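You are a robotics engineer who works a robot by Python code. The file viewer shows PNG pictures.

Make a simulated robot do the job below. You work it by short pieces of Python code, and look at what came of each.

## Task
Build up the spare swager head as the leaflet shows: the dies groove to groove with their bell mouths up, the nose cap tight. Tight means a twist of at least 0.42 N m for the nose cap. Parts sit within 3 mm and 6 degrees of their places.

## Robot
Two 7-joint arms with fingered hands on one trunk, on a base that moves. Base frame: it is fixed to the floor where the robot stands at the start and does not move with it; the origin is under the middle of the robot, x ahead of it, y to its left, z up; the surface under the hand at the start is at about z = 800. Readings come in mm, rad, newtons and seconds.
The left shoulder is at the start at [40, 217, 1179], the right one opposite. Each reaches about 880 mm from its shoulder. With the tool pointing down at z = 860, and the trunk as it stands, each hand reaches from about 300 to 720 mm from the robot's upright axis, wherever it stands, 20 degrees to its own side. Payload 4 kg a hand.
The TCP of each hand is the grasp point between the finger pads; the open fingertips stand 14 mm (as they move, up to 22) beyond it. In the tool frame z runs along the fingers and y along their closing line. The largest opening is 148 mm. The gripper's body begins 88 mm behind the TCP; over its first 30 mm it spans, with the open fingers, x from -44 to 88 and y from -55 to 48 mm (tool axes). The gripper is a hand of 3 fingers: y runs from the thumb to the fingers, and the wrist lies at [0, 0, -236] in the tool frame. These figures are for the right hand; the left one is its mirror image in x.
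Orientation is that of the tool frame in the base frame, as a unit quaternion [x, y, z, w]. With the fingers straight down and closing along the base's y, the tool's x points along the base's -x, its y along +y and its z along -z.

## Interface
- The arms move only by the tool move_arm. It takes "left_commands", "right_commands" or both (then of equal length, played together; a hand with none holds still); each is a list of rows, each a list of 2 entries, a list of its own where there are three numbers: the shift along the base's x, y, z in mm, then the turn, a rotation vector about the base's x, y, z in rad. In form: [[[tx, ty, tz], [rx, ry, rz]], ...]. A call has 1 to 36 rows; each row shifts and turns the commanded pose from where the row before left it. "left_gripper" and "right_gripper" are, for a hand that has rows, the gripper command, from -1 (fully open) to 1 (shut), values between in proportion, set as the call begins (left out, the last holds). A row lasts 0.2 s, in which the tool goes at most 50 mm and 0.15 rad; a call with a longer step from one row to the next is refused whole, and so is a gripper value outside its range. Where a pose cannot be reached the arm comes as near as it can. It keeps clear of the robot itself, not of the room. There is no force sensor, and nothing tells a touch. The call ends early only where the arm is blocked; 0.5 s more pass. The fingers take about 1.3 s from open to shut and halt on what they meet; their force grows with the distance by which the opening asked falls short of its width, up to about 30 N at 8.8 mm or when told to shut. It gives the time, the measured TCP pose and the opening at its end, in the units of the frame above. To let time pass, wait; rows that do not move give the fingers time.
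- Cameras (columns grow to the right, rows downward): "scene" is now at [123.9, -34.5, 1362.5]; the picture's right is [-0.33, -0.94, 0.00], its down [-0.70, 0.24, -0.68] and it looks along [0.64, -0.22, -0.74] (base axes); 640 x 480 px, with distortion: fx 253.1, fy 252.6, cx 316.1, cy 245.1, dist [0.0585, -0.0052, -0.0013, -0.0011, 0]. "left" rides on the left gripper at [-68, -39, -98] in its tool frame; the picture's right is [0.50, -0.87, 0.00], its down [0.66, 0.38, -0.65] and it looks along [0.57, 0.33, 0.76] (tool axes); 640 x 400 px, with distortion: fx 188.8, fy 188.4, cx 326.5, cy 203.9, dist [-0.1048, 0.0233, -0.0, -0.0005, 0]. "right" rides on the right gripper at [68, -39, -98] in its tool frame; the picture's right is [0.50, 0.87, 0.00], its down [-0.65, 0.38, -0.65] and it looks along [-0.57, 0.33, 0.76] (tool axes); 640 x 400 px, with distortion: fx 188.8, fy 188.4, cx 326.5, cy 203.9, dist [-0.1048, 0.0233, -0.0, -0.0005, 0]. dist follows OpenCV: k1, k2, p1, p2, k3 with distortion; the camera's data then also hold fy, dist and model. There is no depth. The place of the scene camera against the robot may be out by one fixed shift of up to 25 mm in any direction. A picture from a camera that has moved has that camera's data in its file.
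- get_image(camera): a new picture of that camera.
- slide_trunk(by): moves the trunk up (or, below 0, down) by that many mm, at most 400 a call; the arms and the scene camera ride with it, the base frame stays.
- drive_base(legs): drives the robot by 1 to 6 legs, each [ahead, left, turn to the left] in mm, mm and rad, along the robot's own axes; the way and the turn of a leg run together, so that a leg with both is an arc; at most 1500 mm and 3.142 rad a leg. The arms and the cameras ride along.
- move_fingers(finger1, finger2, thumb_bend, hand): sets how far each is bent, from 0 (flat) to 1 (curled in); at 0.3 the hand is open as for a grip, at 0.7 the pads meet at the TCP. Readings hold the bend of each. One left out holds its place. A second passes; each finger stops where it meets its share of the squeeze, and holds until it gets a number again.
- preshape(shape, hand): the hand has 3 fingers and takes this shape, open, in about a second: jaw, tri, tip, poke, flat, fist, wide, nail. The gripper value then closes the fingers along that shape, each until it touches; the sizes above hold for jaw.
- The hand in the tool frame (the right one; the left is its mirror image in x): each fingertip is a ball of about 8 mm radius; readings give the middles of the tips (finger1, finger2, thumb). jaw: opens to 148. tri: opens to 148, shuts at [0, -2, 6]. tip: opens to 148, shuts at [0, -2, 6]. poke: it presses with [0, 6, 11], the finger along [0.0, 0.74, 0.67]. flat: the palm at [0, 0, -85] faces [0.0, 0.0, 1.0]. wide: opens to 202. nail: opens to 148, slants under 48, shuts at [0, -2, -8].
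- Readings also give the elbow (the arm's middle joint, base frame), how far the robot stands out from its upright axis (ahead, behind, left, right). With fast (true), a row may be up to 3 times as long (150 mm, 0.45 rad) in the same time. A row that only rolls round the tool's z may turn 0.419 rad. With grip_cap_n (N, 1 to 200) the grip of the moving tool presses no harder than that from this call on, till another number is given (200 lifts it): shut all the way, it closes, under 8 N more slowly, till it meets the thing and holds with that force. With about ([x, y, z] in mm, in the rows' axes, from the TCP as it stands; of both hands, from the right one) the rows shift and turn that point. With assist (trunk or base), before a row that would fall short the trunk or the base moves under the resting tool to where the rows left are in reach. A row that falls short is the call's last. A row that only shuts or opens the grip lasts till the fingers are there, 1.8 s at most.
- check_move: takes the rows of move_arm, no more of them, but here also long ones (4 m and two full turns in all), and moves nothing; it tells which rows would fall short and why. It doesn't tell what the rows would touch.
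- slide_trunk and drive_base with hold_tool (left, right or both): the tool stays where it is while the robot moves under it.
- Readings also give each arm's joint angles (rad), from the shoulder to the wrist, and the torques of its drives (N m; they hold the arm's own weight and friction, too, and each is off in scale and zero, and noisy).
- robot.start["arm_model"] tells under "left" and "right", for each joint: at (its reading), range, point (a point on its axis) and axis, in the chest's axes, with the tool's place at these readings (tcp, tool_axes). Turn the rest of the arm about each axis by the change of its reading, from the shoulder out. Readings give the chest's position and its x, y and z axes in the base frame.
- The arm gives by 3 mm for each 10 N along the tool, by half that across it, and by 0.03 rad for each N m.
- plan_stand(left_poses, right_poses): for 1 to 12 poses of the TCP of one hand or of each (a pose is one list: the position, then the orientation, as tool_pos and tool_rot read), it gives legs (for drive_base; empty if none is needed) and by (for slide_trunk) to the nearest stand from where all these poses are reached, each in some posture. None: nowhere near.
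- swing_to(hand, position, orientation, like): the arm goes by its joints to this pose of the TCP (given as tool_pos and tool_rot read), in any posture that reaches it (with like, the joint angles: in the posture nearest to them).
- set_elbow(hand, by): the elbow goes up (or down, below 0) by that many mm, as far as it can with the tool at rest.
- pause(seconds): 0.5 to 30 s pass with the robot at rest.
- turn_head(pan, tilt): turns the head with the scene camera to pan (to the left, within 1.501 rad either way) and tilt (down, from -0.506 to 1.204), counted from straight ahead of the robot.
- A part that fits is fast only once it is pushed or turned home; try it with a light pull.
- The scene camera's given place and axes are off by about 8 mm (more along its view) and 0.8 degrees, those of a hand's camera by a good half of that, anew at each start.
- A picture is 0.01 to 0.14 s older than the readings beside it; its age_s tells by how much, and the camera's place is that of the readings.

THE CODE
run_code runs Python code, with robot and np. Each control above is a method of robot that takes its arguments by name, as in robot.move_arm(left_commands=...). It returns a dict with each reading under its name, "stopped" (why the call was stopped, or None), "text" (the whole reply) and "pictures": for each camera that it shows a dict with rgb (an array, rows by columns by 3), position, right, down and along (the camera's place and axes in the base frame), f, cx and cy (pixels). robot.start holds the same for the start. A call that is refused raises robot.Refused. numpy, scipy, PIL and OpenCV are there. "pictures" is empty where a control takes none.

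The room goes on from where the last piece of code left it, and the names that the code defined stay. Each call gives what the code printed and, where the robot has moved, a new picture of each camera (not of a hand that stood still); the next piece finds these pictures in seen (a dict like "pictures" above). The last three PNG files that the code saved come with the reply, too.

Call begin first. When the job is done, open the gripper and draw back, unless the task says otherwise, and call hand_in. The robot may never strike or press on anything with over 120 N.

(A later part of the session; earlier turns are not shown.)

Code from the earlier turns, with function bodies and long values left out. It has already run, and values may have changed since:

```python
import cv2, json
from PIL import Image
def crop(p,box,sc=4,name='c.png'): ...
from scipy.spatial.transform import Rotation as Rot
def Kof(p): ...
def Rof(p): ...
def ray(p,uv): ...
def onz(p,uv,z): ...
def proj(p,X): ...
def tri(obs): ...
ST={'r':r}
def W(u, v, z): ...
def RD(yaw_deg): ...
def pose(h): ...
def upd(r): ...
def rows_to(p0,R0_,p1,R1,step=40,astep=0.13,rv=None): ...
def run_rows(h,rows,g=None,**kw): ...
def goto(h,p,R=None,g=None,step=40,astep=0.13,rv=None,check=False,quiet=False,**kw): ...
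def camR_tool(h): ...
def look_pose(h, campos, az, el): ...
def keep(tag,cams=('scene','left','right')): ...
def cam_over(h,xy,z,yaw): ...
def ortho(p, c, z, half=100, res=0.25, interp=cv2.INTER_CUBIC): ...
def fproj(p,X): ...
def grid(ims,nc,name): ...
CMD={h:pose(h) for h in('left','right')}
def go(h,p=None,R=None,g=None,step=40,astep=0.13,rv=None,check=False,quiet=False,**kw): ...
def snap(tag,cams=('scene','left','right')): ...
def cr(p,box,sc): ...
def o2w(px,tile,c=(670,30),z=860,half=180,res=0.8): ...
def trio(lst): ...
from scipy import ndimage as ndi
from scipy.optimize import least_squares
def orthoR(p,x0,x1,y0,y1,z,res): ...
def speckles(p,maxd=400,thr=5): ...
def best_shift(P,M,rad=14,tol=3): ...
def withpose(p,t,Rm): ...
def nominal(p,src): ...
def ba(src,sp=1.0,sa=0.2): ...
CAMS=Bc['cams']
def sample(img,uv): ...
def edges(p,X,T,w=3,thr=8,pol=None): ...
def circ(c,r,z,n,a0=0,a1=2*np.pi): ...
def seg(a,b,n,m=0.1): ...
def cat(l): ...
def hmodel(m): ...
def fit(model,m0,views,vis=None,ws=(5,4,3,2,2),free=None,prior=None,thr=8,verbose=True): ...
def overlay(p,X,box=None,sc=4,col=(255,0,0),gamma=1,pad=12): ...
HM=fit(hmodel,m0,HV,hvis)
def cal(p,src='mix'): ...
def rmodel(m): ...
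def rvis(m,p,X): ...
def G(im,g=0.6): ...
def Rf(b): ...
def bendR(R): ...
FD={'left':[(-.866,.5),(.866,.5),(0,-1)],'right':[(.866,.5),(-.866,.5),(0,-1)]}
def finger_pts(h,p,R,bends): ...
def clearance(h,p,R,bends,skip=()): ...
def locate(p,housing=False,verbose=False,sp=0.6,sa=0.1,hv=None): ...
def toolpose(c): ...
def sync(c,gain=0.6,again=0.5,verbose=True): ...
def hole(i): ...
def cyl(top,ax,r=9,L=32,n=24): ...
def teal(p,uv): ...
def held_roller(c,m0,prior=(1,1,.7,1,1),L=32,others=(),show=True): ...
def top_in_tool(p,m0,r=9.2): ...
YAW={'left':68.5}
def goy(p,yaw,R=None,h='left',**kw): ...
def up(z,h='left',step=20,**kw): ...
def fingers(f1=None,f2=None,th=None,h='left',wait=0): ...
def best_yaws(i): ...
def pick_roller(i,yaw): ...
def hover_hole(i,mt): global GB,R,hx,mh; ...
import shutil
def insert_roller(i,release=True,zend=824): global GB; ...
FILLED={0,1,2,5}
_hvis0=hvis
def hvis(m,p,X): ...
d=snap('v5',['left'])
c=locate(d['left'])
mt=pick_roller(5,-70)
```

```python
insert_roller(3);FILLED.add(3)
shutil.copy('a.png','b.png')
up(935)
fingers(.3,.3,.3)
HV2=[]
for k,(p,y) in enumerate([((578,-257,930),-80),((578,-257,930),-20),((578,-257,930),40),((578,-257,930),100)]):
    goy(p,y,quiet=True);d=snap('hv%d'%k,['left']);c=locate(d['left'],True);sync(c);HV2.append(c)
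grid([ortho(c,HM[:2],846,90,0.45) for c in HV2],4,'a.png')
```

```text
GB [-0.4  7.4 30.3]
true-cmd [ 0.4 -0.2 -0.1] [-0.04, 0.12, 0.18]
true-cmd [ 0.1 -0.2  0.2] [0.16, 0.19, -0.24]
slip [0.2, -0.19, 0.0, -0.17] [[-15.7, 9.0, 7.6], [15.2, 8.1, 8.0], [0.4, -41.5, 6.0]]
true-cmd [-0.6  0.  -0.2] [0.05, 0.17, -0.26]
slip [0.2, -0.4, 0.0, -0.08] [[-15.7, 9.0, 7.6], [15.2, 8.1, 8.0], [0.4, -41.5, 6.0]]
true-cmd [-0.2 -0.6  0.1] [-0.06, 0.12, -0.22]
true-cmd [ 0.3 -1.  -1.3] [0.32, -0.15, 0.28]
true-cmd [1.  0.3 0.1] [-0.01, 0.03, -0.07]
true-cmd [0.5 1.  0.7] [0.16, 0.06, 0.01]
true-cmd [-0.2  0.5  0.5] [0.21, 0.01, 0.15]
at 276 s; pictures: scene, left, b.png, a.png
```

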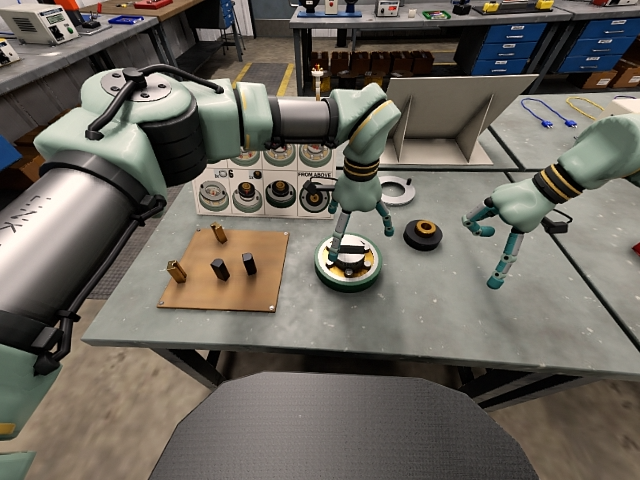

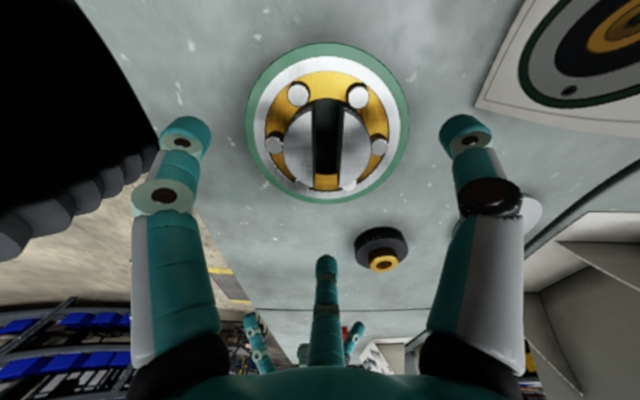

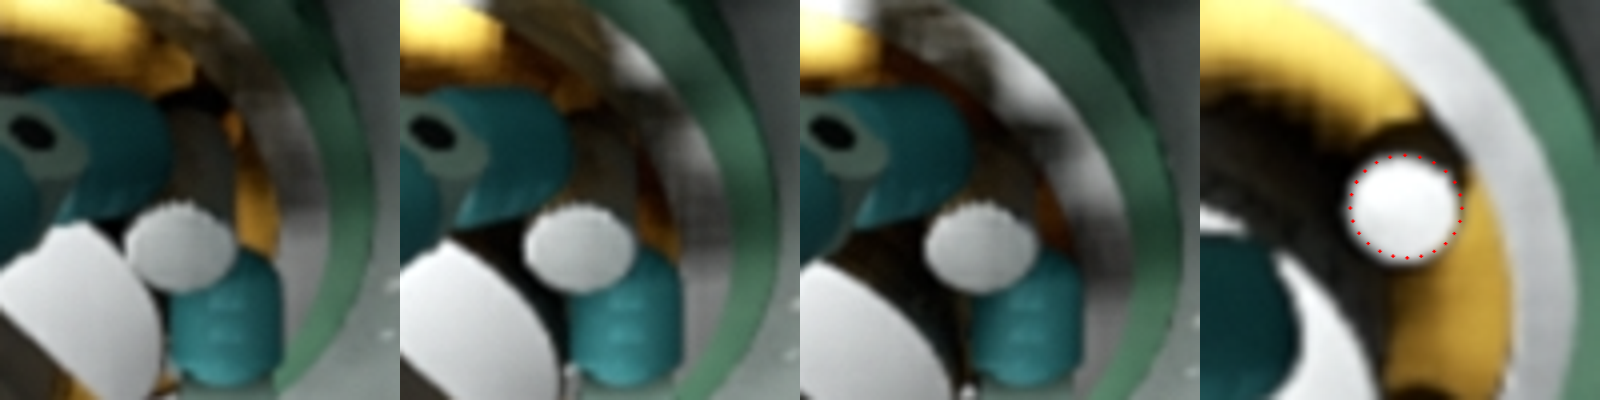

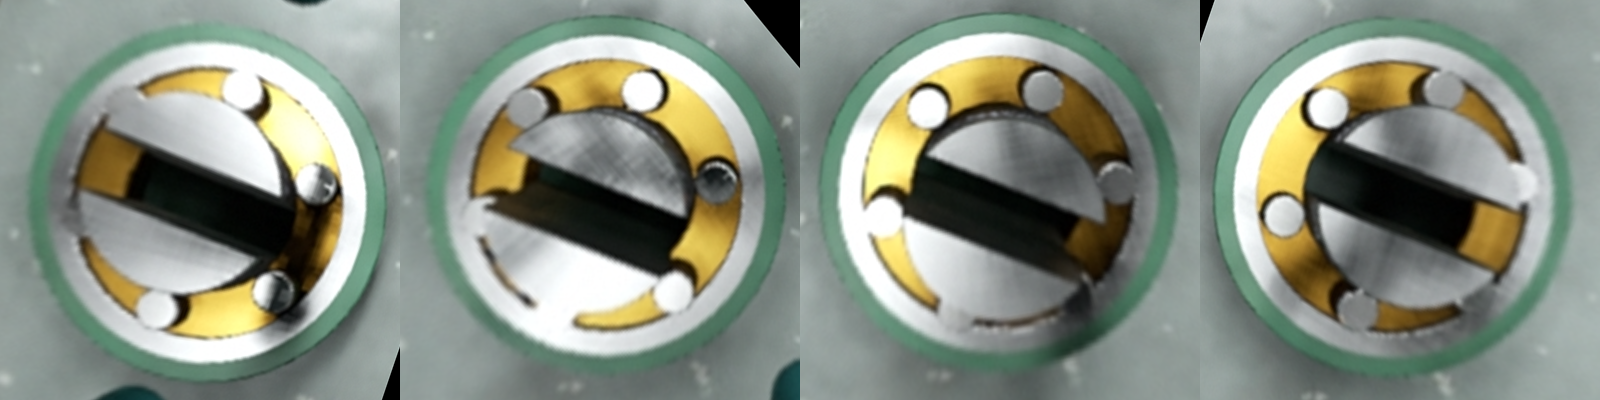

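```python
BV=[]
for k,(p,y) in enumerate([((633,-10,925),100),((633,10,925),170),((633,10,925),10),((633,10,925),-80)]):
    goy(p,y,quiet=True);d=snap('bv%d'%k,['left']);c=locate(d['left']);sync(c);BV.append(c)
def frame(m):  # x,y,z,az(deg)
    a=np.radians(m[3]);return np.array(m[:3],float),np.array([np.cos(a),np.sin(a),0]),np.array([-np.sin(a),np.cos(a),0])
def btop(C,e,n,hw=12,L=22,st=12):
    # C = centre of bounding box, e points to the nose
    b=C-L/2*e
    a=np.linspace(-1.35,1.35,16)[:,None]
    X=b+st*e+(L-st)*np.cos(a)*e+hw*np.sin(a)*n;T=-(L-st)*np.sin(a)*e+hw*np.cos(a)*n;T/=np.linalg.norm(T,axis=1)[:,None]
    return cat([seg(b-hw*n,b+hw*n,12),seg(b+hw*n,b+hw*n+st*e,7,.15),seg(b-hw*n,b-hw*n+st*e,7,.15),(X,T)])
def bmodel(m): return btop(*frame(m),*m[4:7])
BK=[]
for m0 in ([636,48,868,-42,12,22,12],[631,-22,868,-90,12,22,12]):
    m=fit(bmodel,m0,BV,None,ws=(4,3,2,2),thr=4);print(np.round(m,2).tolist());BK.append(m)
grid([overlay(c,bmodel(m)[0],sc=350,gamma=.6) for m in BK for c in BV],4,'a.png')
def cage(m):
    b=np.radians(HM[13]);return cat([circ(HM[:2],m[0],m[1],10,b-.22,b+.22),circ(HM[:2],m[0],m[1],10,b+np.pi-.22,b+np.pi+.22)])
cv_=[CAMS[k] for k in('rh1','rh4','rh6','rh7','lh0')]+[HV2[0],HV2[3]]
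mc=fit(cage,[42,835],cv_,None,ws=(3,2,2));print('cage',mc)
grid([overlay(c,cage(mc)[0],sc=500,gamma=.5) for c in cv_[:6]],3,'b.png')
```

```text
true-cmd [-1.4 -0.2 -0.2] [0.03, -0.05, -0.01]
true-cmd [ 1.6 -0.   0.6] [0.24, 0.11, -0.09]
Traceback (most recent call last):
  File "code48", line 4, in <module>
    goy(p,y,quiet=True);d=snap('bv%d'%k,['left']);c=locate(d['left']);sync(c);BV.append(c)
    ~~~^^^^^^^^^^^^^^^^
  File "code36", line 10, in goy
    go(h,mid,Rot.from_rotvec([0,0,dz/2])*R0_,quiet=True,**kw);YAW[h]=YAW[h]+np.degrees(dz/2)
    ~~^^^^^^^^^^^^^^^^^^^^^^^^^^^^^^^^^^^^^^^^^^^^^^^^^^^^^^^
TypeError: go() got multiple values for keyword argument 'quiet'
at 280 s; pictures: scene, left
```

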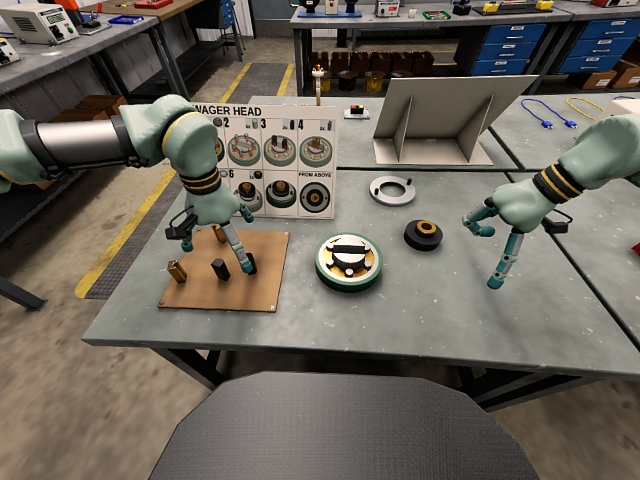

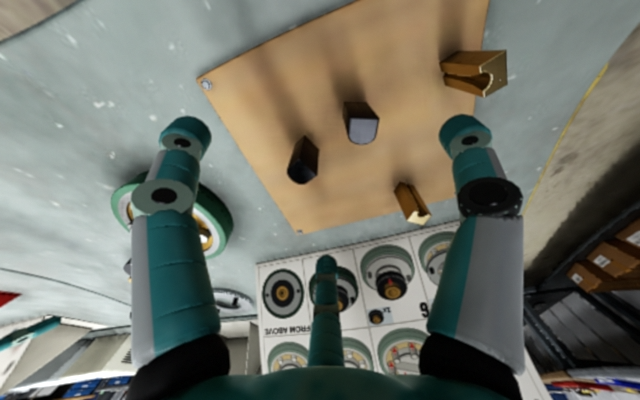

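```python
def goy(p,yaw,R=None,h='left',**kw):
    if R is None:R=RD(yaw)
    dz=np.radians(yaw-YAW[h]);R0_=CMD[h][1]
    if abs(dz)>2.5:
        mid=(CMD[h][0]+np.array(p))/2
        go(h,mid,Rot.from_rotvec([0,0,dz/2])*R0_,**{**kw,'quiet':True});YAW[h]=YAW[h]+np.degrees(dz/2)
    r=go(h,p,R,**kw);YAW[h]=yaw;return r
for k,(p,y) in enumerate([((633,10,925),10),((633,10,925),-80)]):
    goy(p,y,quiet=True);d=snap('bv%d'%(k+2),['left']);c=locate(d['left']);sync(c);BV.append(c)
def frame(m):  # x,y,z,az(deg)
    a=np.radians(m[3]);return np.array(m[:3],float),np.array([np.cos(a),np.sin(a),0]),np.array([-np.sin(a),np.cos(a),0])
def btop(C,e,n,hw=12,L=22,st=12):
    # C = centre of bounding box, e points to the nose
    b=C-L/2*e
    a=np.linspace(-1.35,1.35,16)[:,None]
    X=b+st*e+(L-st)*np.cos(a)*e+hw*np.sin(a)*n;T=-(L-st)*np.sin(a)*e+hw*np.cos(a)*n;T/=np.linalg.norm(T,axis=1)[:,None]
    return cat([seg(b-hw*n,b+hw*n,12),seg(b+hw*n,b+hw*n+st*e,7,.15),seg(b-hw*n,b-hw*n+st*e,7,.15),(X,T)])
def bmodel(m): return btop(*frame(m),*m[4:7])
BK=[]
for m0 in ([636,48,868,-42,12,22,12],[631,-22,868,-90,12,22,12]):
    m=fit(bmodel,m0,BV,None,ws=(4,3,2,2),thr=4);print(np.round(m,2).tolist());BK.append(m)
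grid([overlay(c,bmodel(m)[0],sc=350,gamma=.6) for m in BK for c in BV],4,'a.png')
def cage(m):
    b=np.radians(HM[13]);return cat([circ(HM[:2],m[0],m[1],10,b-.22,b+.22),circ(HM[:2],m[0],m[1],10,b+np.pi-.22,b+np.pi+.22)])
cv_=[CAMS[k] for k in('rh1','rh4','rh6','rh7','lh0')]+[HV2[0],HV2[3]]
mc=fit(cage,[42,835],cv_,None,ws=(3,2,2));print('cage',mc)
grid([overlay(c,cage(mc)[0],sc=500,gamma=.5) for c in cv_[:6]],3,'b.png')
```

```text
true-cmd [ 0.7 -0.5 -0.3] [-0.01, 0.45, 0.06]
true-cmd [ 0.4 -0.8 -0.4] [0.01, 0.08, -0.09]
n 141 med 0.19
[636.25, 46.66, 869.54, -42.05, 11.41, 22.18, 13.44]
n 141 med 0.23
[631.64, -19.63, 869.43, -89.38, 11.58, 21.59, 13.76]
n 127 med 0.17
cage [ 41.8 833.5]
at 289 s; pictures: scene, left, a.png, b.png
```

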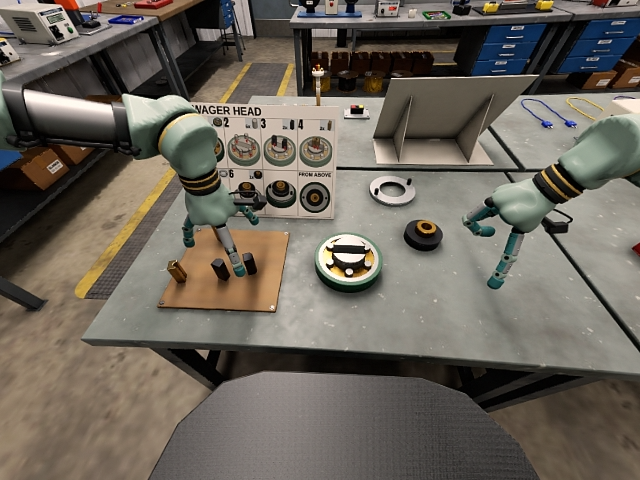

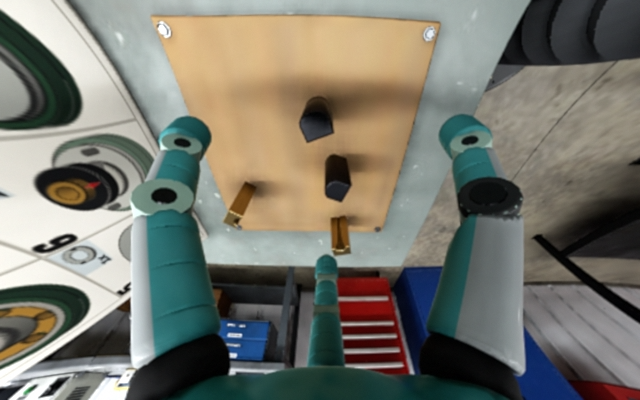

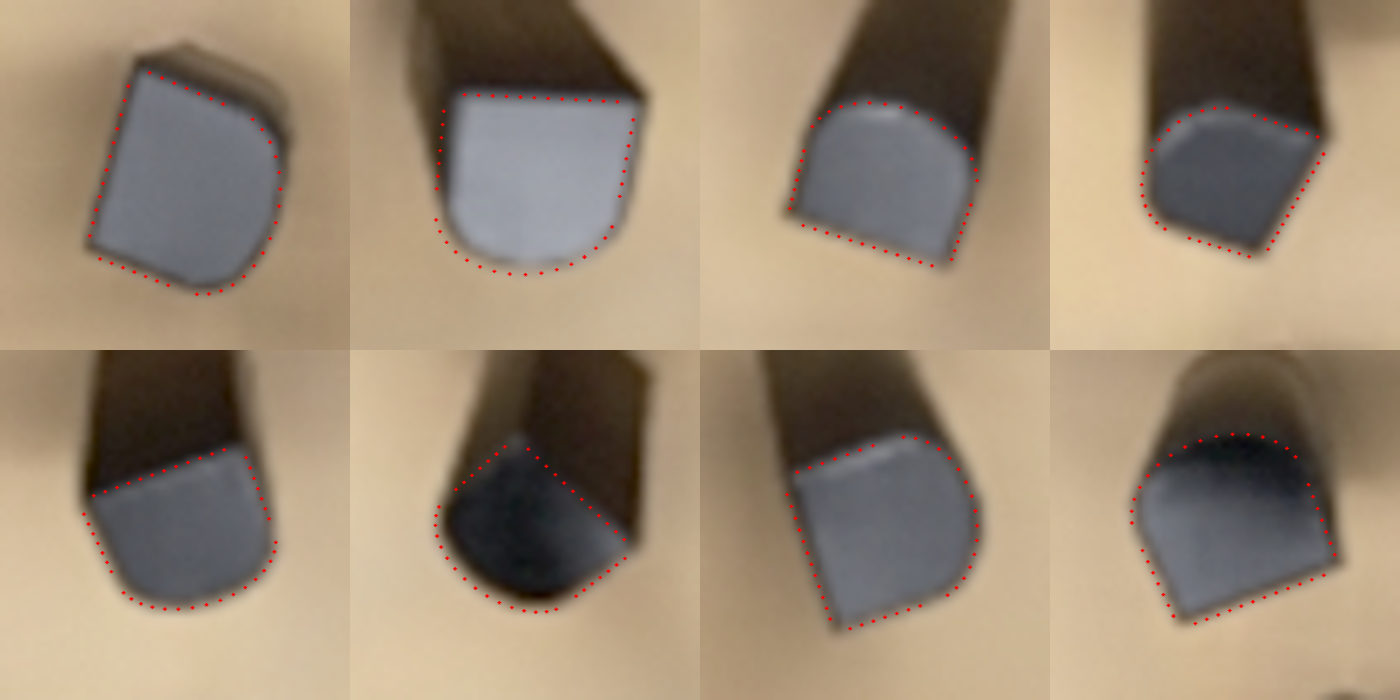

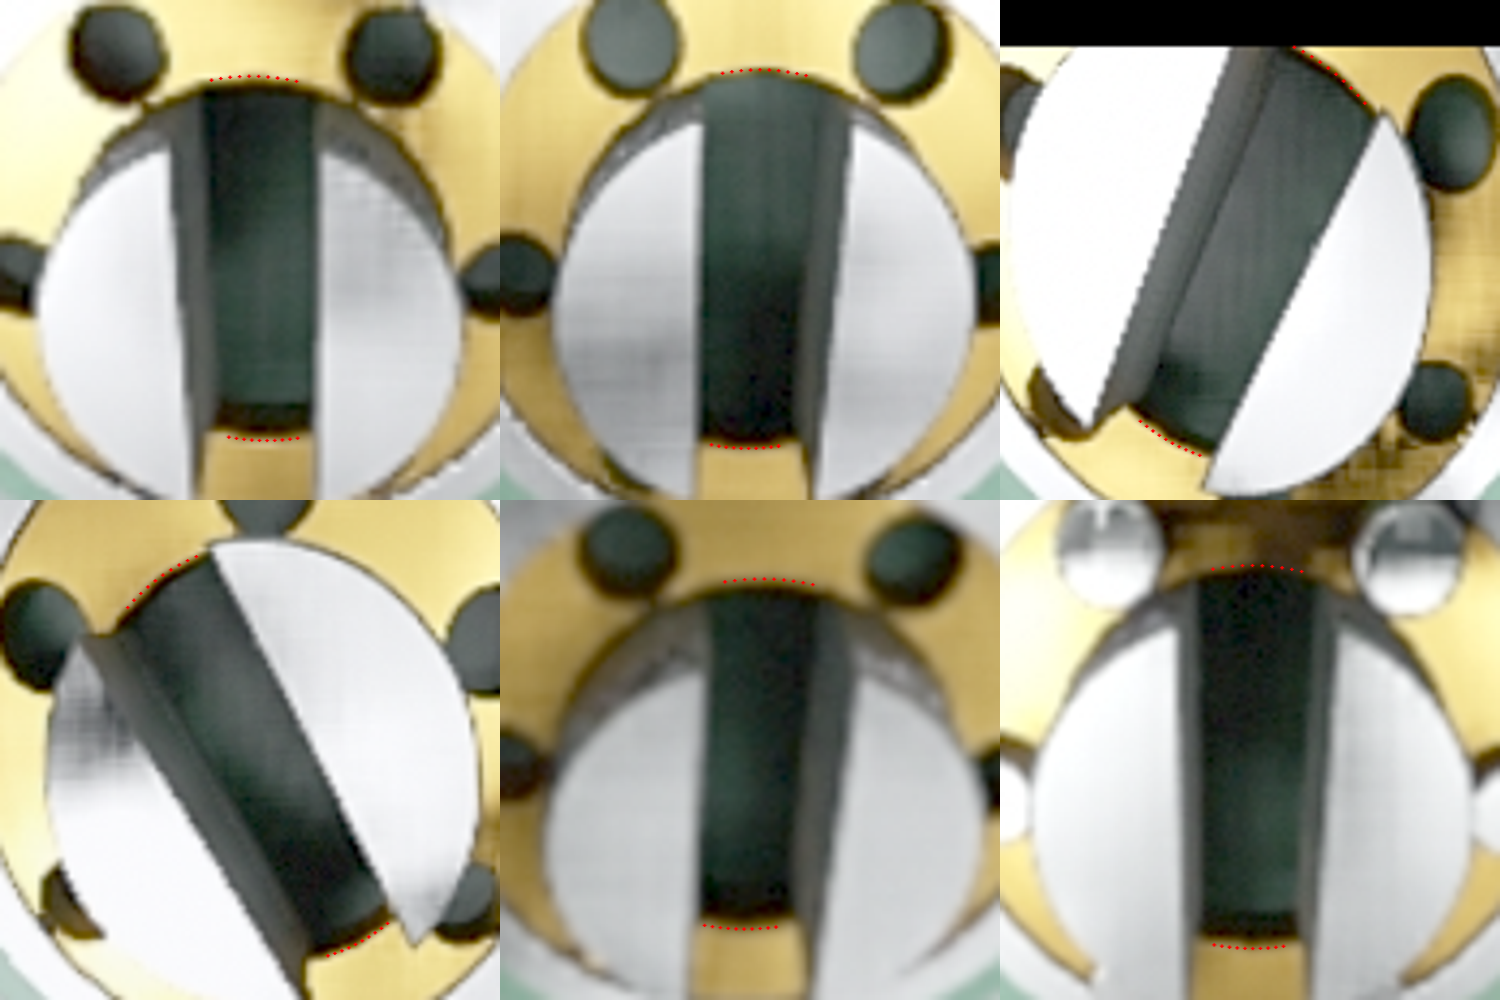

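```python
def bpoly(hw=11.8,L=22,st=13.5):
    a=np.linspace(-np.pi/2,np.pi/2,13)
    P=[(-L/2,-hw)]+[(-L/2+st+(L-st)*np.cos(t),hw*np.sin(t)) for t in a]+[(-L/2,hw)]
    sharp=[True]+[False]*13+[True];use=[True]*15
    return np.array(P),sharp,use
def dpoly(hw=11.8,L=17,rg=7):
    # +x = groove side
    P=[(-L/2,-hw),(L/2,-hw),(L/2,-rg),(L/2,rg),(L/2,hw),(-L/2,hw)]
    return np.array(P),[True,True,False,False,True,True],[True,True,False,True,True,True]
def prism_plan(poly,H,C,Rm,o,bottom=True):
    P,sharp,use=poly;n=len(P);ol=(o-C)@Rm;items=[]
    front=[]
    for i in range(n):
        a,b=P[i],P[(i+1)%n];nr=np.array([b[1]-a[1],a[0]-b[0]]);front.append((ol[:2]-a)@nr>0)
    for i in range(n):
        j=(i+1)%n;ln=np.linalg.norm(P[j]-P[i]);k=max(1,int(ln/2))
        ts=(np.arange(k)+.5)/k if k<3 else np.linspace(1.8/ln,1-1.8/ln,k)
        if use[i]:
            if ol[2]>0 or front[i]: items+=[(i,j,t,0,0) for t in ts]
            if bottom and (front[i] or ol[2]<-H): items+=[(i,j,t,1,0) for t in ts]
        if front[i]!=front[i-1]: items+=[(i,j,0,z,1) for z in np.linspace(.06,.94,18)]
    return np.array(items)
def prism_pts(poly,H,C,Rm,plan):
    P=poly[0];i=plan[:,0].astype(int);j=plan[:,1].astype(int);t=plan[:,2:3]
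    X=np.c_[P[i]*(1-t)+P[j]*t,-H*plan[:,3]];T=np.c_[P[j]-P[i],np.zeros(len(i))];T/=np.linalg.norm(T,axis=1)[:,None]
    T[plan[:,4]==1]=[0,0,1]
    return C+X@Rm.T,T@Rm.T
def occl(c,X):
    hid=np.zeros(len(X),bool);o=c['position']
    for h in('left','right'):
        tp,tR=toolpose(c) if c['cam']==h else (c[h+'_pos'],c[h+'_rot'])
        pts=[]
        for d,tip in zip(FD[h],c[h+'_tips']):
            r_=tip[0]*d[0]+tip[1]*d[1]
            pl=np.array([(r_,tip[2]),(r_+17*min(1,(100-r_)/70),-8),(0.4*r_+44,-42),(40,-95)]) if tip[2]>-25 else np.array([(r_,tip[2]),(r_+22,-32),(22,-35),(40,-95)])
            for i in range(3):
                for t in np.linspace(0,1,8):
                    q=pl[i]*(1-t)+pl[i+1]*t;pts.append([d[0]*q[0],d[1]*q[0],q[1]])
        F=tp+tR.apply(np.array(pts))-o;V=X-o;D=np.linalg.norm(V,axis=1);U=V/D[:,None]
        al=U@F.T;dist=np.sqrt(np.maximum((F**2).sum(1)[None]-al**2,0))
        hid|=((dist<11.5)&(al<D[:,None]+2)&(al>0)).any(1)
    return hid
def fit_prism(posefn,m0,views,prior,ws=(4,3,2,2),thr=5,extra=None,bottom=True,verbose=True):
    # posefn(m,c)->(poly,H,C,Rm)
    m=np.array(m0,float)
    for w in ws:
        ms=[]
        for c in views:
            g=posefn(m,c);plan=prism_plan(*g,c['position'],bottom);X,T=prism_pts(*g,plan)
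            uv,n,ok=edges(c,X,T,w,thr);ok&=~occl(c,X)
            if extra is not None: ok&=extra(c,X)
            ms.append((plan[ok],uv[ok],n[ok]))
        def f(x):
            return np.concatenate([((fproj(c,prism_pts(*posefn(x,c),pl)[0])-uv)*n).sum(1) for c,(pl,uv,n) in zip(views,ms) if len(pl)]+[0.4*(x-m0)/np.array(prior)])
        o=least_squares(f,m,loss='cauchy',f_scale=0.2*w);m=o.x
    if verbose:print('n',[len(a[0]) for a in ms],'med',np.round(np.median(np.abs(o.fun)),2))
    return m,[prism_pts(*posefn(m,c),a[0])[0] for c,a in zip(views,ms)]
Rz=lambda a:Rot.from_euler('z',a,degrees=True).as_matrix()
DV=[]
for k,(p,y) in enumerate([((690,110,925),-10),((700,100,925),80),((700,90,925),170),((740,40,925),150),((740,40,925),50)]):
    goy(p,y,quiet=True);d=snap('dv%d'%k,['left']);c=locate(d['left']);sync(c);DV.append(c)
DI=[];ims=[]
for m0 in([762,43,869.5,121,11.8,17,61.5],[661,143,869.5,-94,11.8,17,61.5]):
    m,Xs=fit_prism(lambda m,c:(dpoly(m[4],m[5]),m[6],m[:3],Rz(m[3])),m0,DV,[5,5,2,8,1,2,3]);print(np.round(m,2).tolist());DI.append(m)
    ims+=[overlay(c,X,sc=300) for c,X in zip(DV,Xs) if len(X)>3]
for b in BK:
    m,Xs=fit_prism(lambda m,c:(bpoly(m[4],m[5]),m[6],m[:3],Rz(m[3])),list(b[:4])+[11.8,22,61.5],BV+DV,[5,5,2,8,1,2,3]);print(np.round(m,2).tolist());b[:4]=m[:4]
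grid(ims,5,'a.png')
```

```text
true-cmd [ 0.8 -1.1 -0.1] [0.13, 0.25, -0.2]
true-cmd [ 0.1  0.3 -0.7] [-0.15, 0.09, 0.32]
true-cmd [0.4 0.3 1.1] [0.26, 0.42, -0.01]
true-cmd [ 1.2  0.5 -0.3] [0.04, -0.06, -0.17]
true-cmd [-1.9 -1.4 -0.6] [0.15, -0.01, -0.21]
n [48, 74, 77, 58, 85] med 0.22
[761.88, 43.1, 869.81, 122.17, 11.92, 17.15, 60.1]
n [74, 74, 53, 0, 75] med 0.14
[661.54, 145.49, 869.37, -96.24, 11.66, 16.64, 58.66]
n [65, 59, 77, 82, 79, 81, 85, 77, 84] med 0.2
[636.2, 47.36, 868.76, -41.4, 11.71, 22.53, 58.34]
n [80, 75, 81, 76, 49, 85, 52, 38, 85] med 0.18
[631.5, -19.92, 868.86, -89.85, 11.72, 22.59, 57.91]
at 303 s; pictures: scene, left, a.png
```

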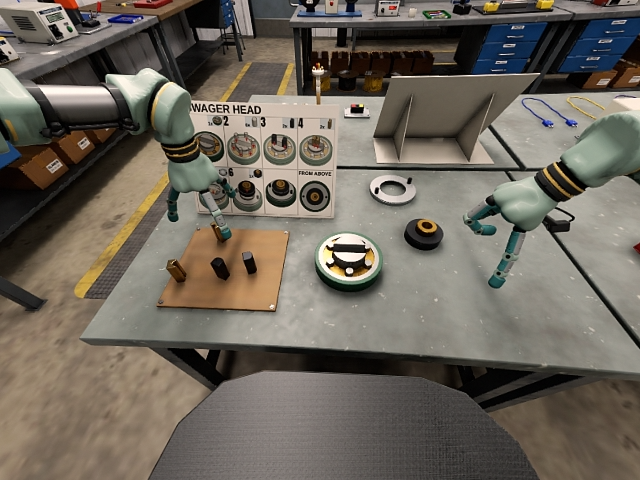

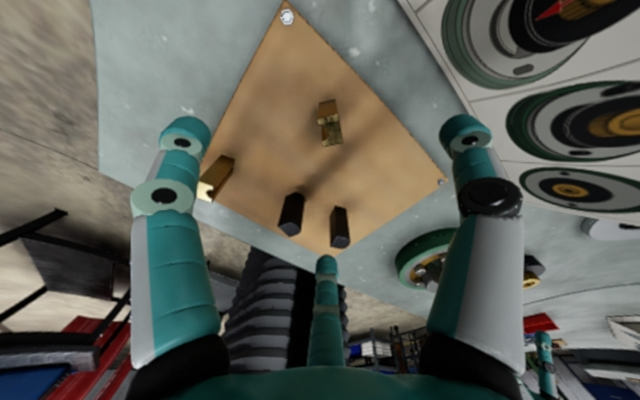

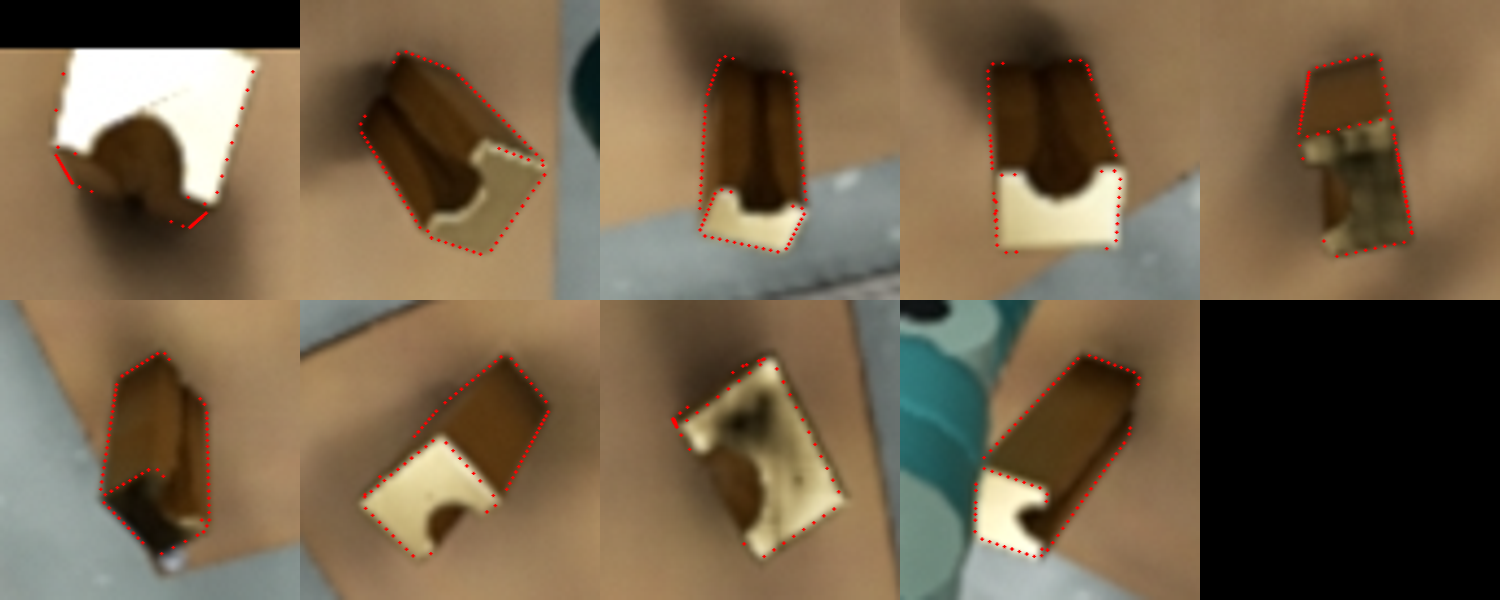

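```python
BP=bpoly(11.75,22.7,14);DP=dpoly(11.8,16.9);PH=59
OBST=dict(B0=(*BK[0][:2],15,869.5),B1=(*BK[1][:2],15,869.5),D0=(*DI[0][:2],14,869.5),D1=(*DI[1][:2],14,869.5))
def approach(name,m,poly,yaw,gt,bends,ztop=-0.5):
    # gt = where the part's centre should be in the tool (x,y)
    R=RD(yaw);m=np.array(m[:4],float)
    if CMD['left'][0][2]<915: up(915)
    fingers(*bends)
    tgt=lambda dz:m[:3]+[0,0,dz]-R.apply([gt[0],gt[1],ztop])
    print('clearance',clearance('left',tgt(0),R,bends,(name,)))
    goy(tgt(55),yaw,quiet=True)
    go('left',tgt(24),R,step=15,quiet=True)
    d=snap(name+'a',['left']);c=locate(d['left']);sync(c,0.8)
    mm,Xs=fit_prism(lambda m,c:(poly,PH,m[:3],Rz(m[3])),m,[c],[2,2,.05,4]);print('delta',mm-m)
    assert np.linalg.norm((mm-m)[:2])<2 and abs(mm[3]-m[3])<5
    m[:2]=(m[:2]+mm[:2])/2
    go('left',tgt(0),R,step=8,quiet=True)
    d=snap(name+'b',['left']);c1=locate(d['left']);sync(c1,0.8)
    mm,X1=fit_prism(lambda m,c:(poly,PH,m[:3],Rz(m[3])),m,[c1],[2,2,.05,4]);tp,tR=toolpose(c1)
    it=tR.inv().apply(mm[:3]-tp);print('delta',mm-m,'in tool',it,ST['r']['left_fingertips'])
    grid([overlay(c,Xs[0],sc=600,pad=30,gamma=.7),overlay(c1,X1[0],sc=600,pad=30,gamma=.7)],2,'a.png')
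    return mm,it
b26=bendR(26)
mm,it=approach('B1',BK[1],BP,180.2,(0,-0.5),(b26,b26,b26))
```

```text
clearance (1.3361537542645827, 'B0')
true-cmd [-1.3  1.3 -0.2] [0.04, 0.18, 0.01]
n [67] med 0.15
delta [ 0.1  0.7  0.  -0.5]
true-cmd [ 0.1  0.8 -1.4] [0.01, 0.15, 0.06]
n [66] med 0.18
delta [ 0.   0.1  0.  -0. ] in tool [-0.1  0.2 -1.9] [[-22.5, 12.6, 6.4], [22.5, 13.8, 6.2], [-0.2, -26.1, 6.4]]
at 311 s; pictures: scene, left, a.png
```

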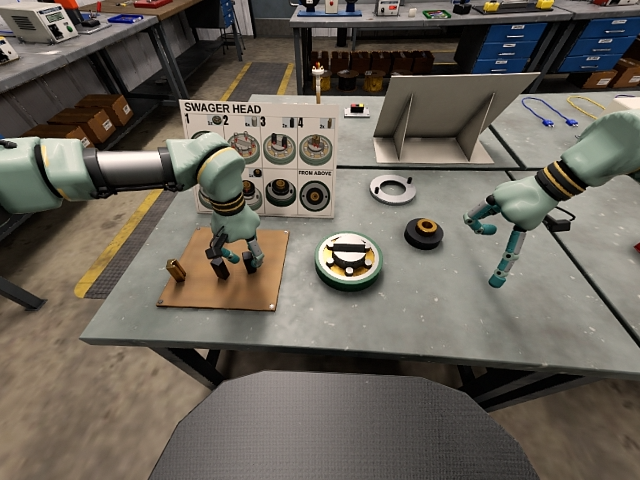

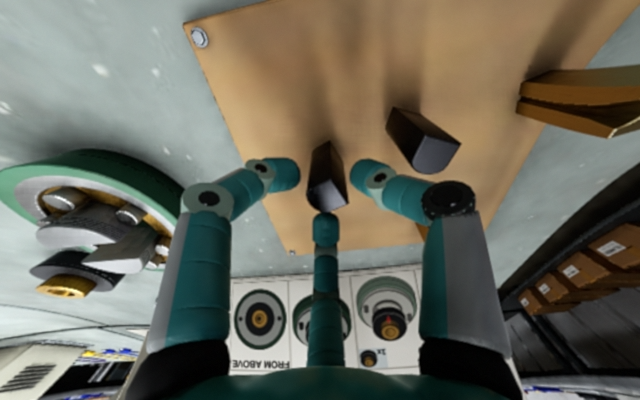

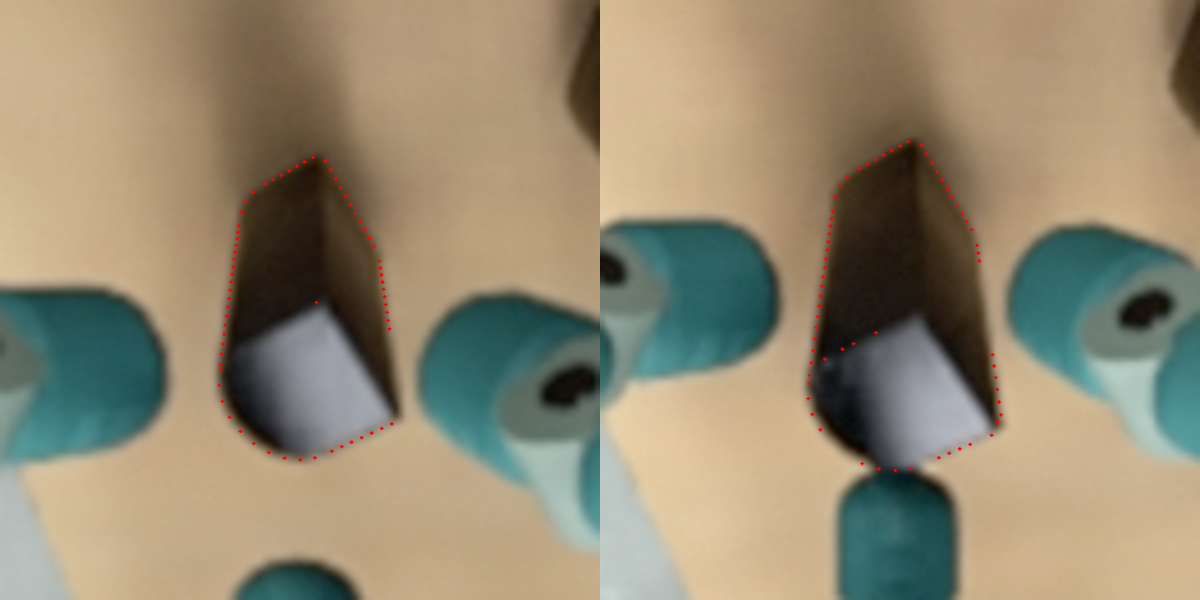

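```python
def edges(p,X,T,w=3,thr=8,pol=None):
    img=p.get('_f')
    if img is None: img=p['_f']=p['rgb'].astype(np.float32)
    uv=fproj(p,X);t=fproj(p,X+0.5*T)-uv;t/=np.linalg.norm(t,axis=1)[:,None]+1e-9;n=np.c_[-t[:,1],t[:,0]]
    ss=np.arange(-w-1,w+1.01,0.25)
    pr=sum(sample(img,uv[:,None]+ss[None,:,None]*n[:,None]+a*t[:,None]) for a in(-0.7,0,0.7))/3
    gm=np.linalg.norm(ndi.gaussian_filter1d(pr,2.0,axis=1,order=1)*4,axis=-1)
    pk=np.zeros_like(gm,bool);pk[:,1:-1]=(gm[:,1:-1]>=gm[:,:-2])&(gm[:,1:-1]>=gm[:,2:]);pk[:,:4]=False;pk[:,-4:]=False
    gw=gm*pk*np.exp(-0.5*(ss/(1.0*w))**2)[None]
    k=np.clip(gw.argmax(1),1,len(ss)-2);i=np.arange(len(k))
    a,b,c=gm[i,k-1],gm[i,k],gm[i,k+1]
    off=ss[k]+0.25*np.clip(0.5*(a-c)/np.minimum(a-2*b+c,-1e-6),-1,1)
    ok=(b>thr)&pk[i,k]&(uv[:,0]>3)&(uv[:,0]<636)&(uv[:,1]>3)&(uv[:,1]<p['rgb'].shape[0]-4)
    return uv+off[:,None]*n,n,ok
def heldfn(poly):
    # m = top centre in tool (3), tilt about tool x,y (deg), azimuth of the part's +x relative to the yaw
    D0=RD(0).as_matrix()
    def fn(m,c):
        tp,tR=c['_lt'];Rt=Rot.from_rotvec(np.radians([m[3],m[4],0])).as_matrix()@D0.T@Rz(m[5])
        return poly,PH,tp+tR.apply(m[:3]),tR.as_matrix()@Rt
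    return fn
go('left',grip_cap_n=12,quiet=True)
r=fingers(.69,.69,.69,wait=1.5);print(r['left_fingertips'])
go('left',CMD['left'][0]+[0,0,8],step=4,quiet=True);print(ST['r']['left_fingertips'])
d=snap('B1c',['left']);c=locate(d['left']);c['_lt']=toolpose(c)
HF=heldfn(BP)
mh,Xs=fit_prism(HF,[it[0],it[1],it[2],0,0,90],[c],[2,2,.7,3,3,5]);print(np.round(mh,2).tolist())
grid([overlay(c,Xs[0],sc=700,pad=30,gamma=.7)],1,'a.png')
```

```text
[[-17.0, 9.9, 9.3], [17.3, 8.5, 9.0], [0.2, -1.8, 2.1]]
[[-18.2, 7.2, 9.1], [17.5, 7.2, 9.5], [0.1, -14.7, 8.2]]
n [41] med 0.35
[-2.0, -0.2, -0.75, 0.61, 3.1, 90.23]
at 316 s; pictures: scene, left, a.png
```

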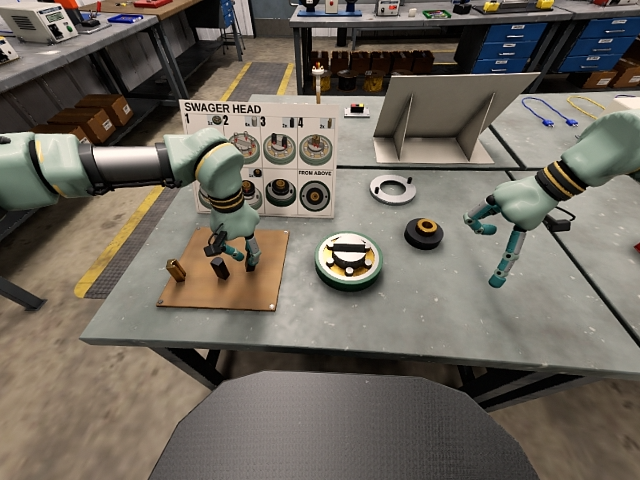

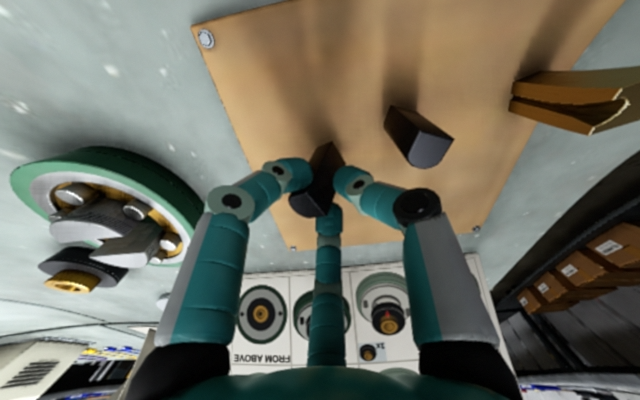

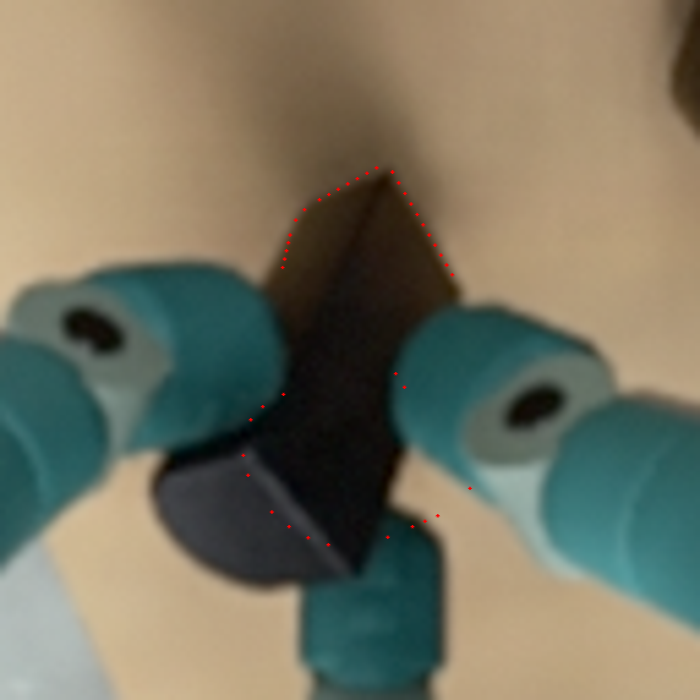

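```python
def gridcrop(p,box,sc,gamma=.6,X=None):
    im=cr(G(p['rgb'],gamma),box,sc).copy()
    for x in range((box[0]//10+1)*10,box[2],10):
        xx=int((x-box[0]+.5)*sc);cv2.line(im,(xx,0),(xx,8),(255,255,0),1);cv2.putText(im,str(x),(xx-12,20),0,.38,(255,255,0),1)
    for y in range((box[1]//10+1)*10,box[3],10):
        yy=int((y-box[1]+.5)*sc);cv2.line(im,(0,yy),(8,yy),(255,255,0),1);cv2.putText(im,str(y),(10,yy+4),0,.38,(255,255,0),1)
    if X is not None:
        for u in fproj(p,X): cv2.circle(im,(int(((u[0]-box[0]+.5)*sc-.5)*8),int(((u[1]-box[1]+.5)*sc-.5)*8)),9,(255,0,0),-1,cv2.LINE_AA,3)
    return im
Image.fromarray(gridcrop(c,(270,130,370,230),10)).save('a.png')
d=snap('B1d');Image.fromarray(gridcrop(d['scene'],(200,220,290,300),10)).save('b.png')
```

```text
at 316 s; pictures: a.png, b.png
```

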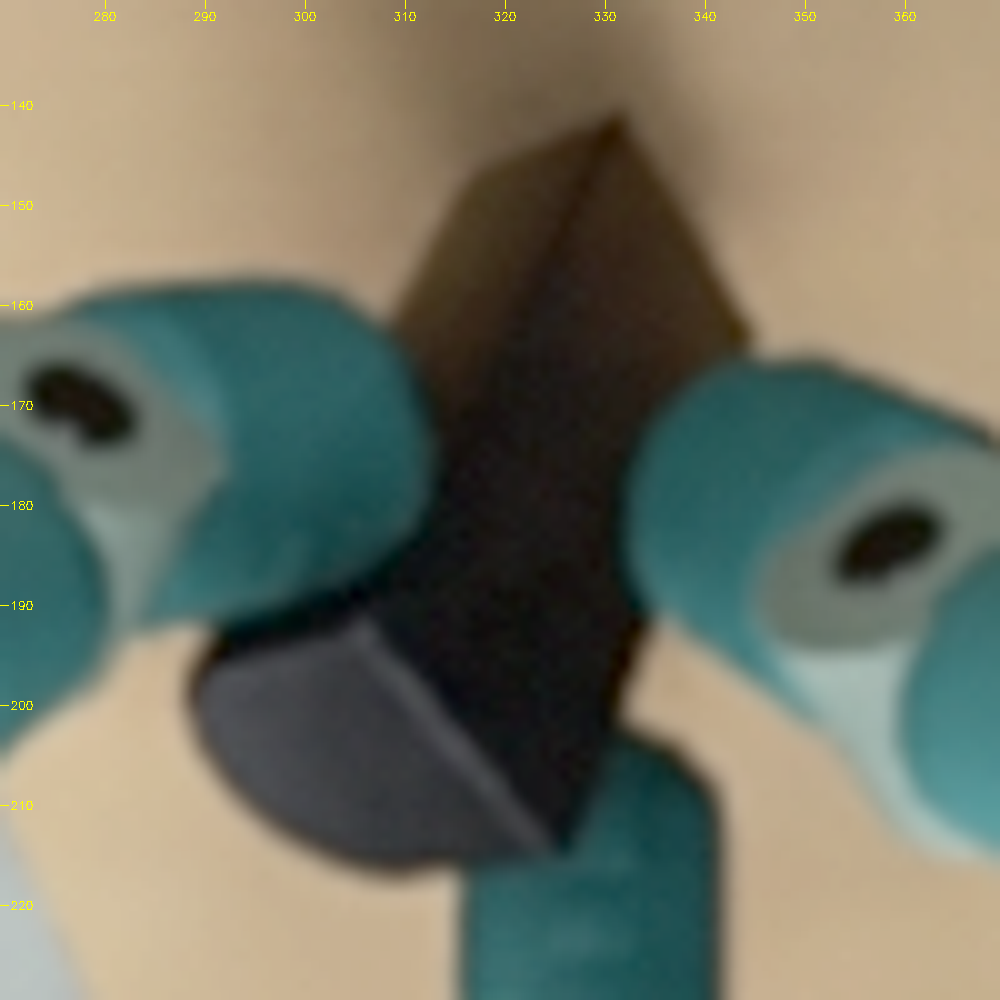

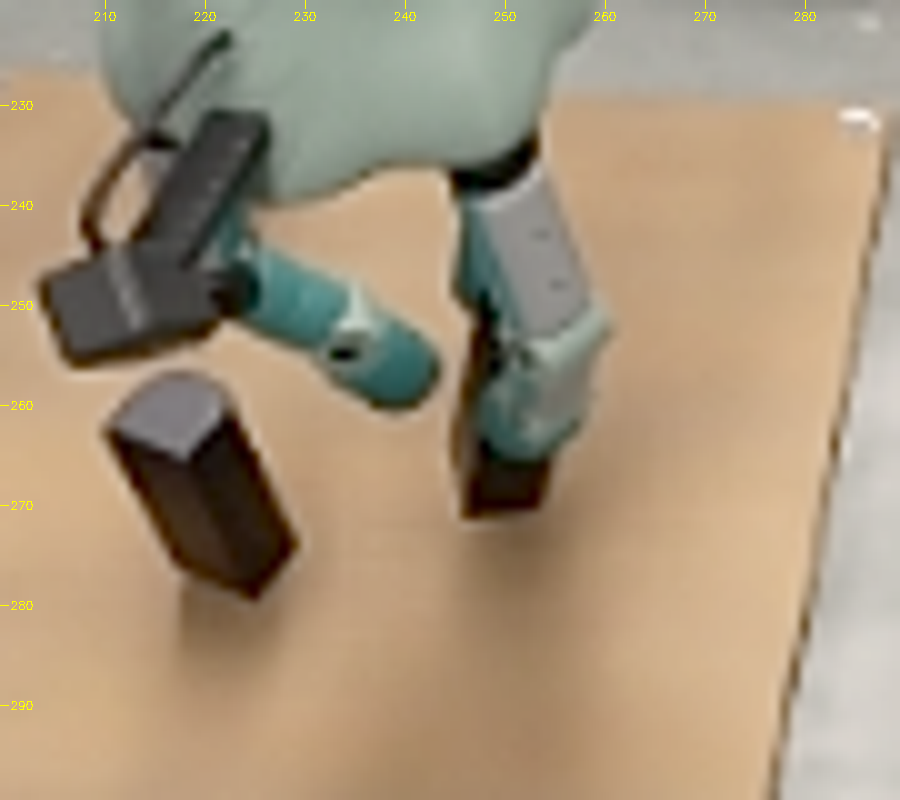

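```python
def corners(m,c):
    poly,H,C,Rm=HF(m,c);L=22.7;hw=11.75
    return C+np.array([(-L/2,-hw,0),(-L/2,hw,0),(-L/2,-hw,-H),(-L/2,hw,-H)])@Rm.T
print(fproj(c,corners([0,0,-2,0,0,90],c)))
uvs=np.array([(326.5,214.5),(305.5,190.5),(344.8,163),(331.5,141)])
if fproj(c,corners([0,0,-2,0,0,90],c))[0,0]<325: uvs=uvs[[1,0,3,2]]
o=least_squares(lambda m:np.r_[(fproj(c,corners(m,c))-uvs).ravel(),m[0]/1.,m[4]/3],[0,10,-3,10,0,90]);print(o.x,o.fun)
mh,Xs=fit_prism(HF,o.x,[c],[1,2,2,3,3,5],ws=(3,2,2));print(np.round(mh,2).tolist())
poly,H,C,Rm=HF(mh,c);print('top',C,'bottom corners z',prism_pts(poly,H,C,Rm,np.array([(i,(i+1)%15,0,1,0) for i in range(15)]))[0][:,2])
tp,tR=c['_lt'];print('tips in part frame',(tp+tR.apply(c['left_tips'])-C)@Rm)
Image.fromarray(gridcrop(c,(270,130,370,230),8,X=Xs[0])).save('a.png')
```

```text
[[331.2 177.2]
 [348.8 203.5]
 [329.8 139.2]
 [342.7 161. ]]
[ -0.1  -4.3  -6.4  18.9   0.4 -88. ] [-0.3 -0.1  0.3  0.1  0.3 -0.1 -0.3  0.1 -0.1  0.1]
n [30] med 0.2
[0.64, -2.67, -4.15, 19.84, -0.17, -88.87]
top [632.  -16.6 879.1] bottom corners z [819.8 824.6 825.3 826.1 826.7 827.1 827.4 827.5 827.4 827.1 826.7 826.  825.3 824.6 819.8]
tips in part frame [[-13.4  19.1  -9.2]
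 [-14.2 -16.6  -9.4]
 [  7.1   0.4 -15.7]]
at 316 s; pictures: a.png
```

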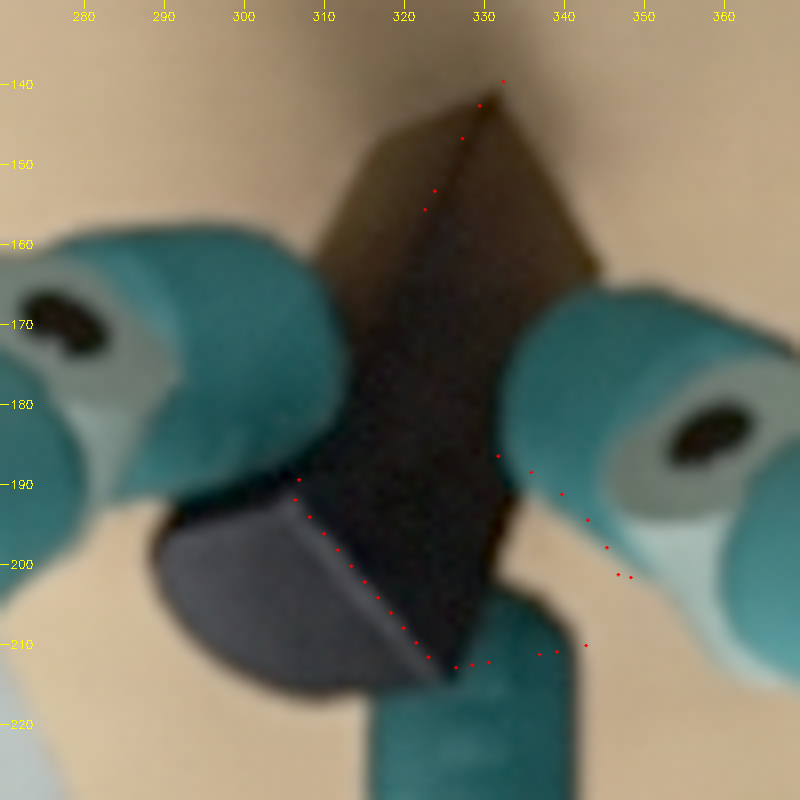

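```python
uvs=np.array([(305.5,190.5),(326.5,214.5),(331.5,141),(344.8,163)])
o=least_squares(lambda m:np.r_[(fproj(c,corners(m,c))-uvs).ravel(),m[0]/1.,m[4]/3],[0,10,-3,10,0,90]);print(o.x,o.fun)
mh,Xs=fit_prism(HF,o.x,[c],[1,2,2,3,3,5],ws=(3,2,2));print(np.round(mh,2).tolist())
poly,H,C,Rm=HF(mh,c);print('top',C,'bottom corners z',prism_pts(poly,H,C,Rm,np.array([(i,(i+1)%15,0,1,0) for i in range(15)]))[0][:,2])
tp,tR=c['_lt'];print('tips in part frame',(tp+tR.apply(c['left_tips'])-C)@Rm)
Image.fromarray(gridcrop(c,(270,130,370,230),8,X=Xs[0])).save('a.png')
```

```text
[ 0.  16.7 -0.1 18.5  0.6 92. ] [ 0.3 -0.  -0.3  0.1 -0.3 -0.1  0.3  0.   0.   0.2]
n [64] med 0.11
[1.09, 17.12, 0.5, 19.43, -0.89, 90.42]
top [632.5 -36.4 874.5] bottom corners z [822.8 818.2 817.4 816.7 816.  815.5 815.2 815.1 815.1 815.4 815.8 816.4 817.  817.8 822.5]
tips in part frame [[ -6.6 -19.1 -11.7]
 [ -6.3  16.6 -11.5]
 [-27.4  -0.6 -17.9]]
at 316 s; pictures: a.png
```

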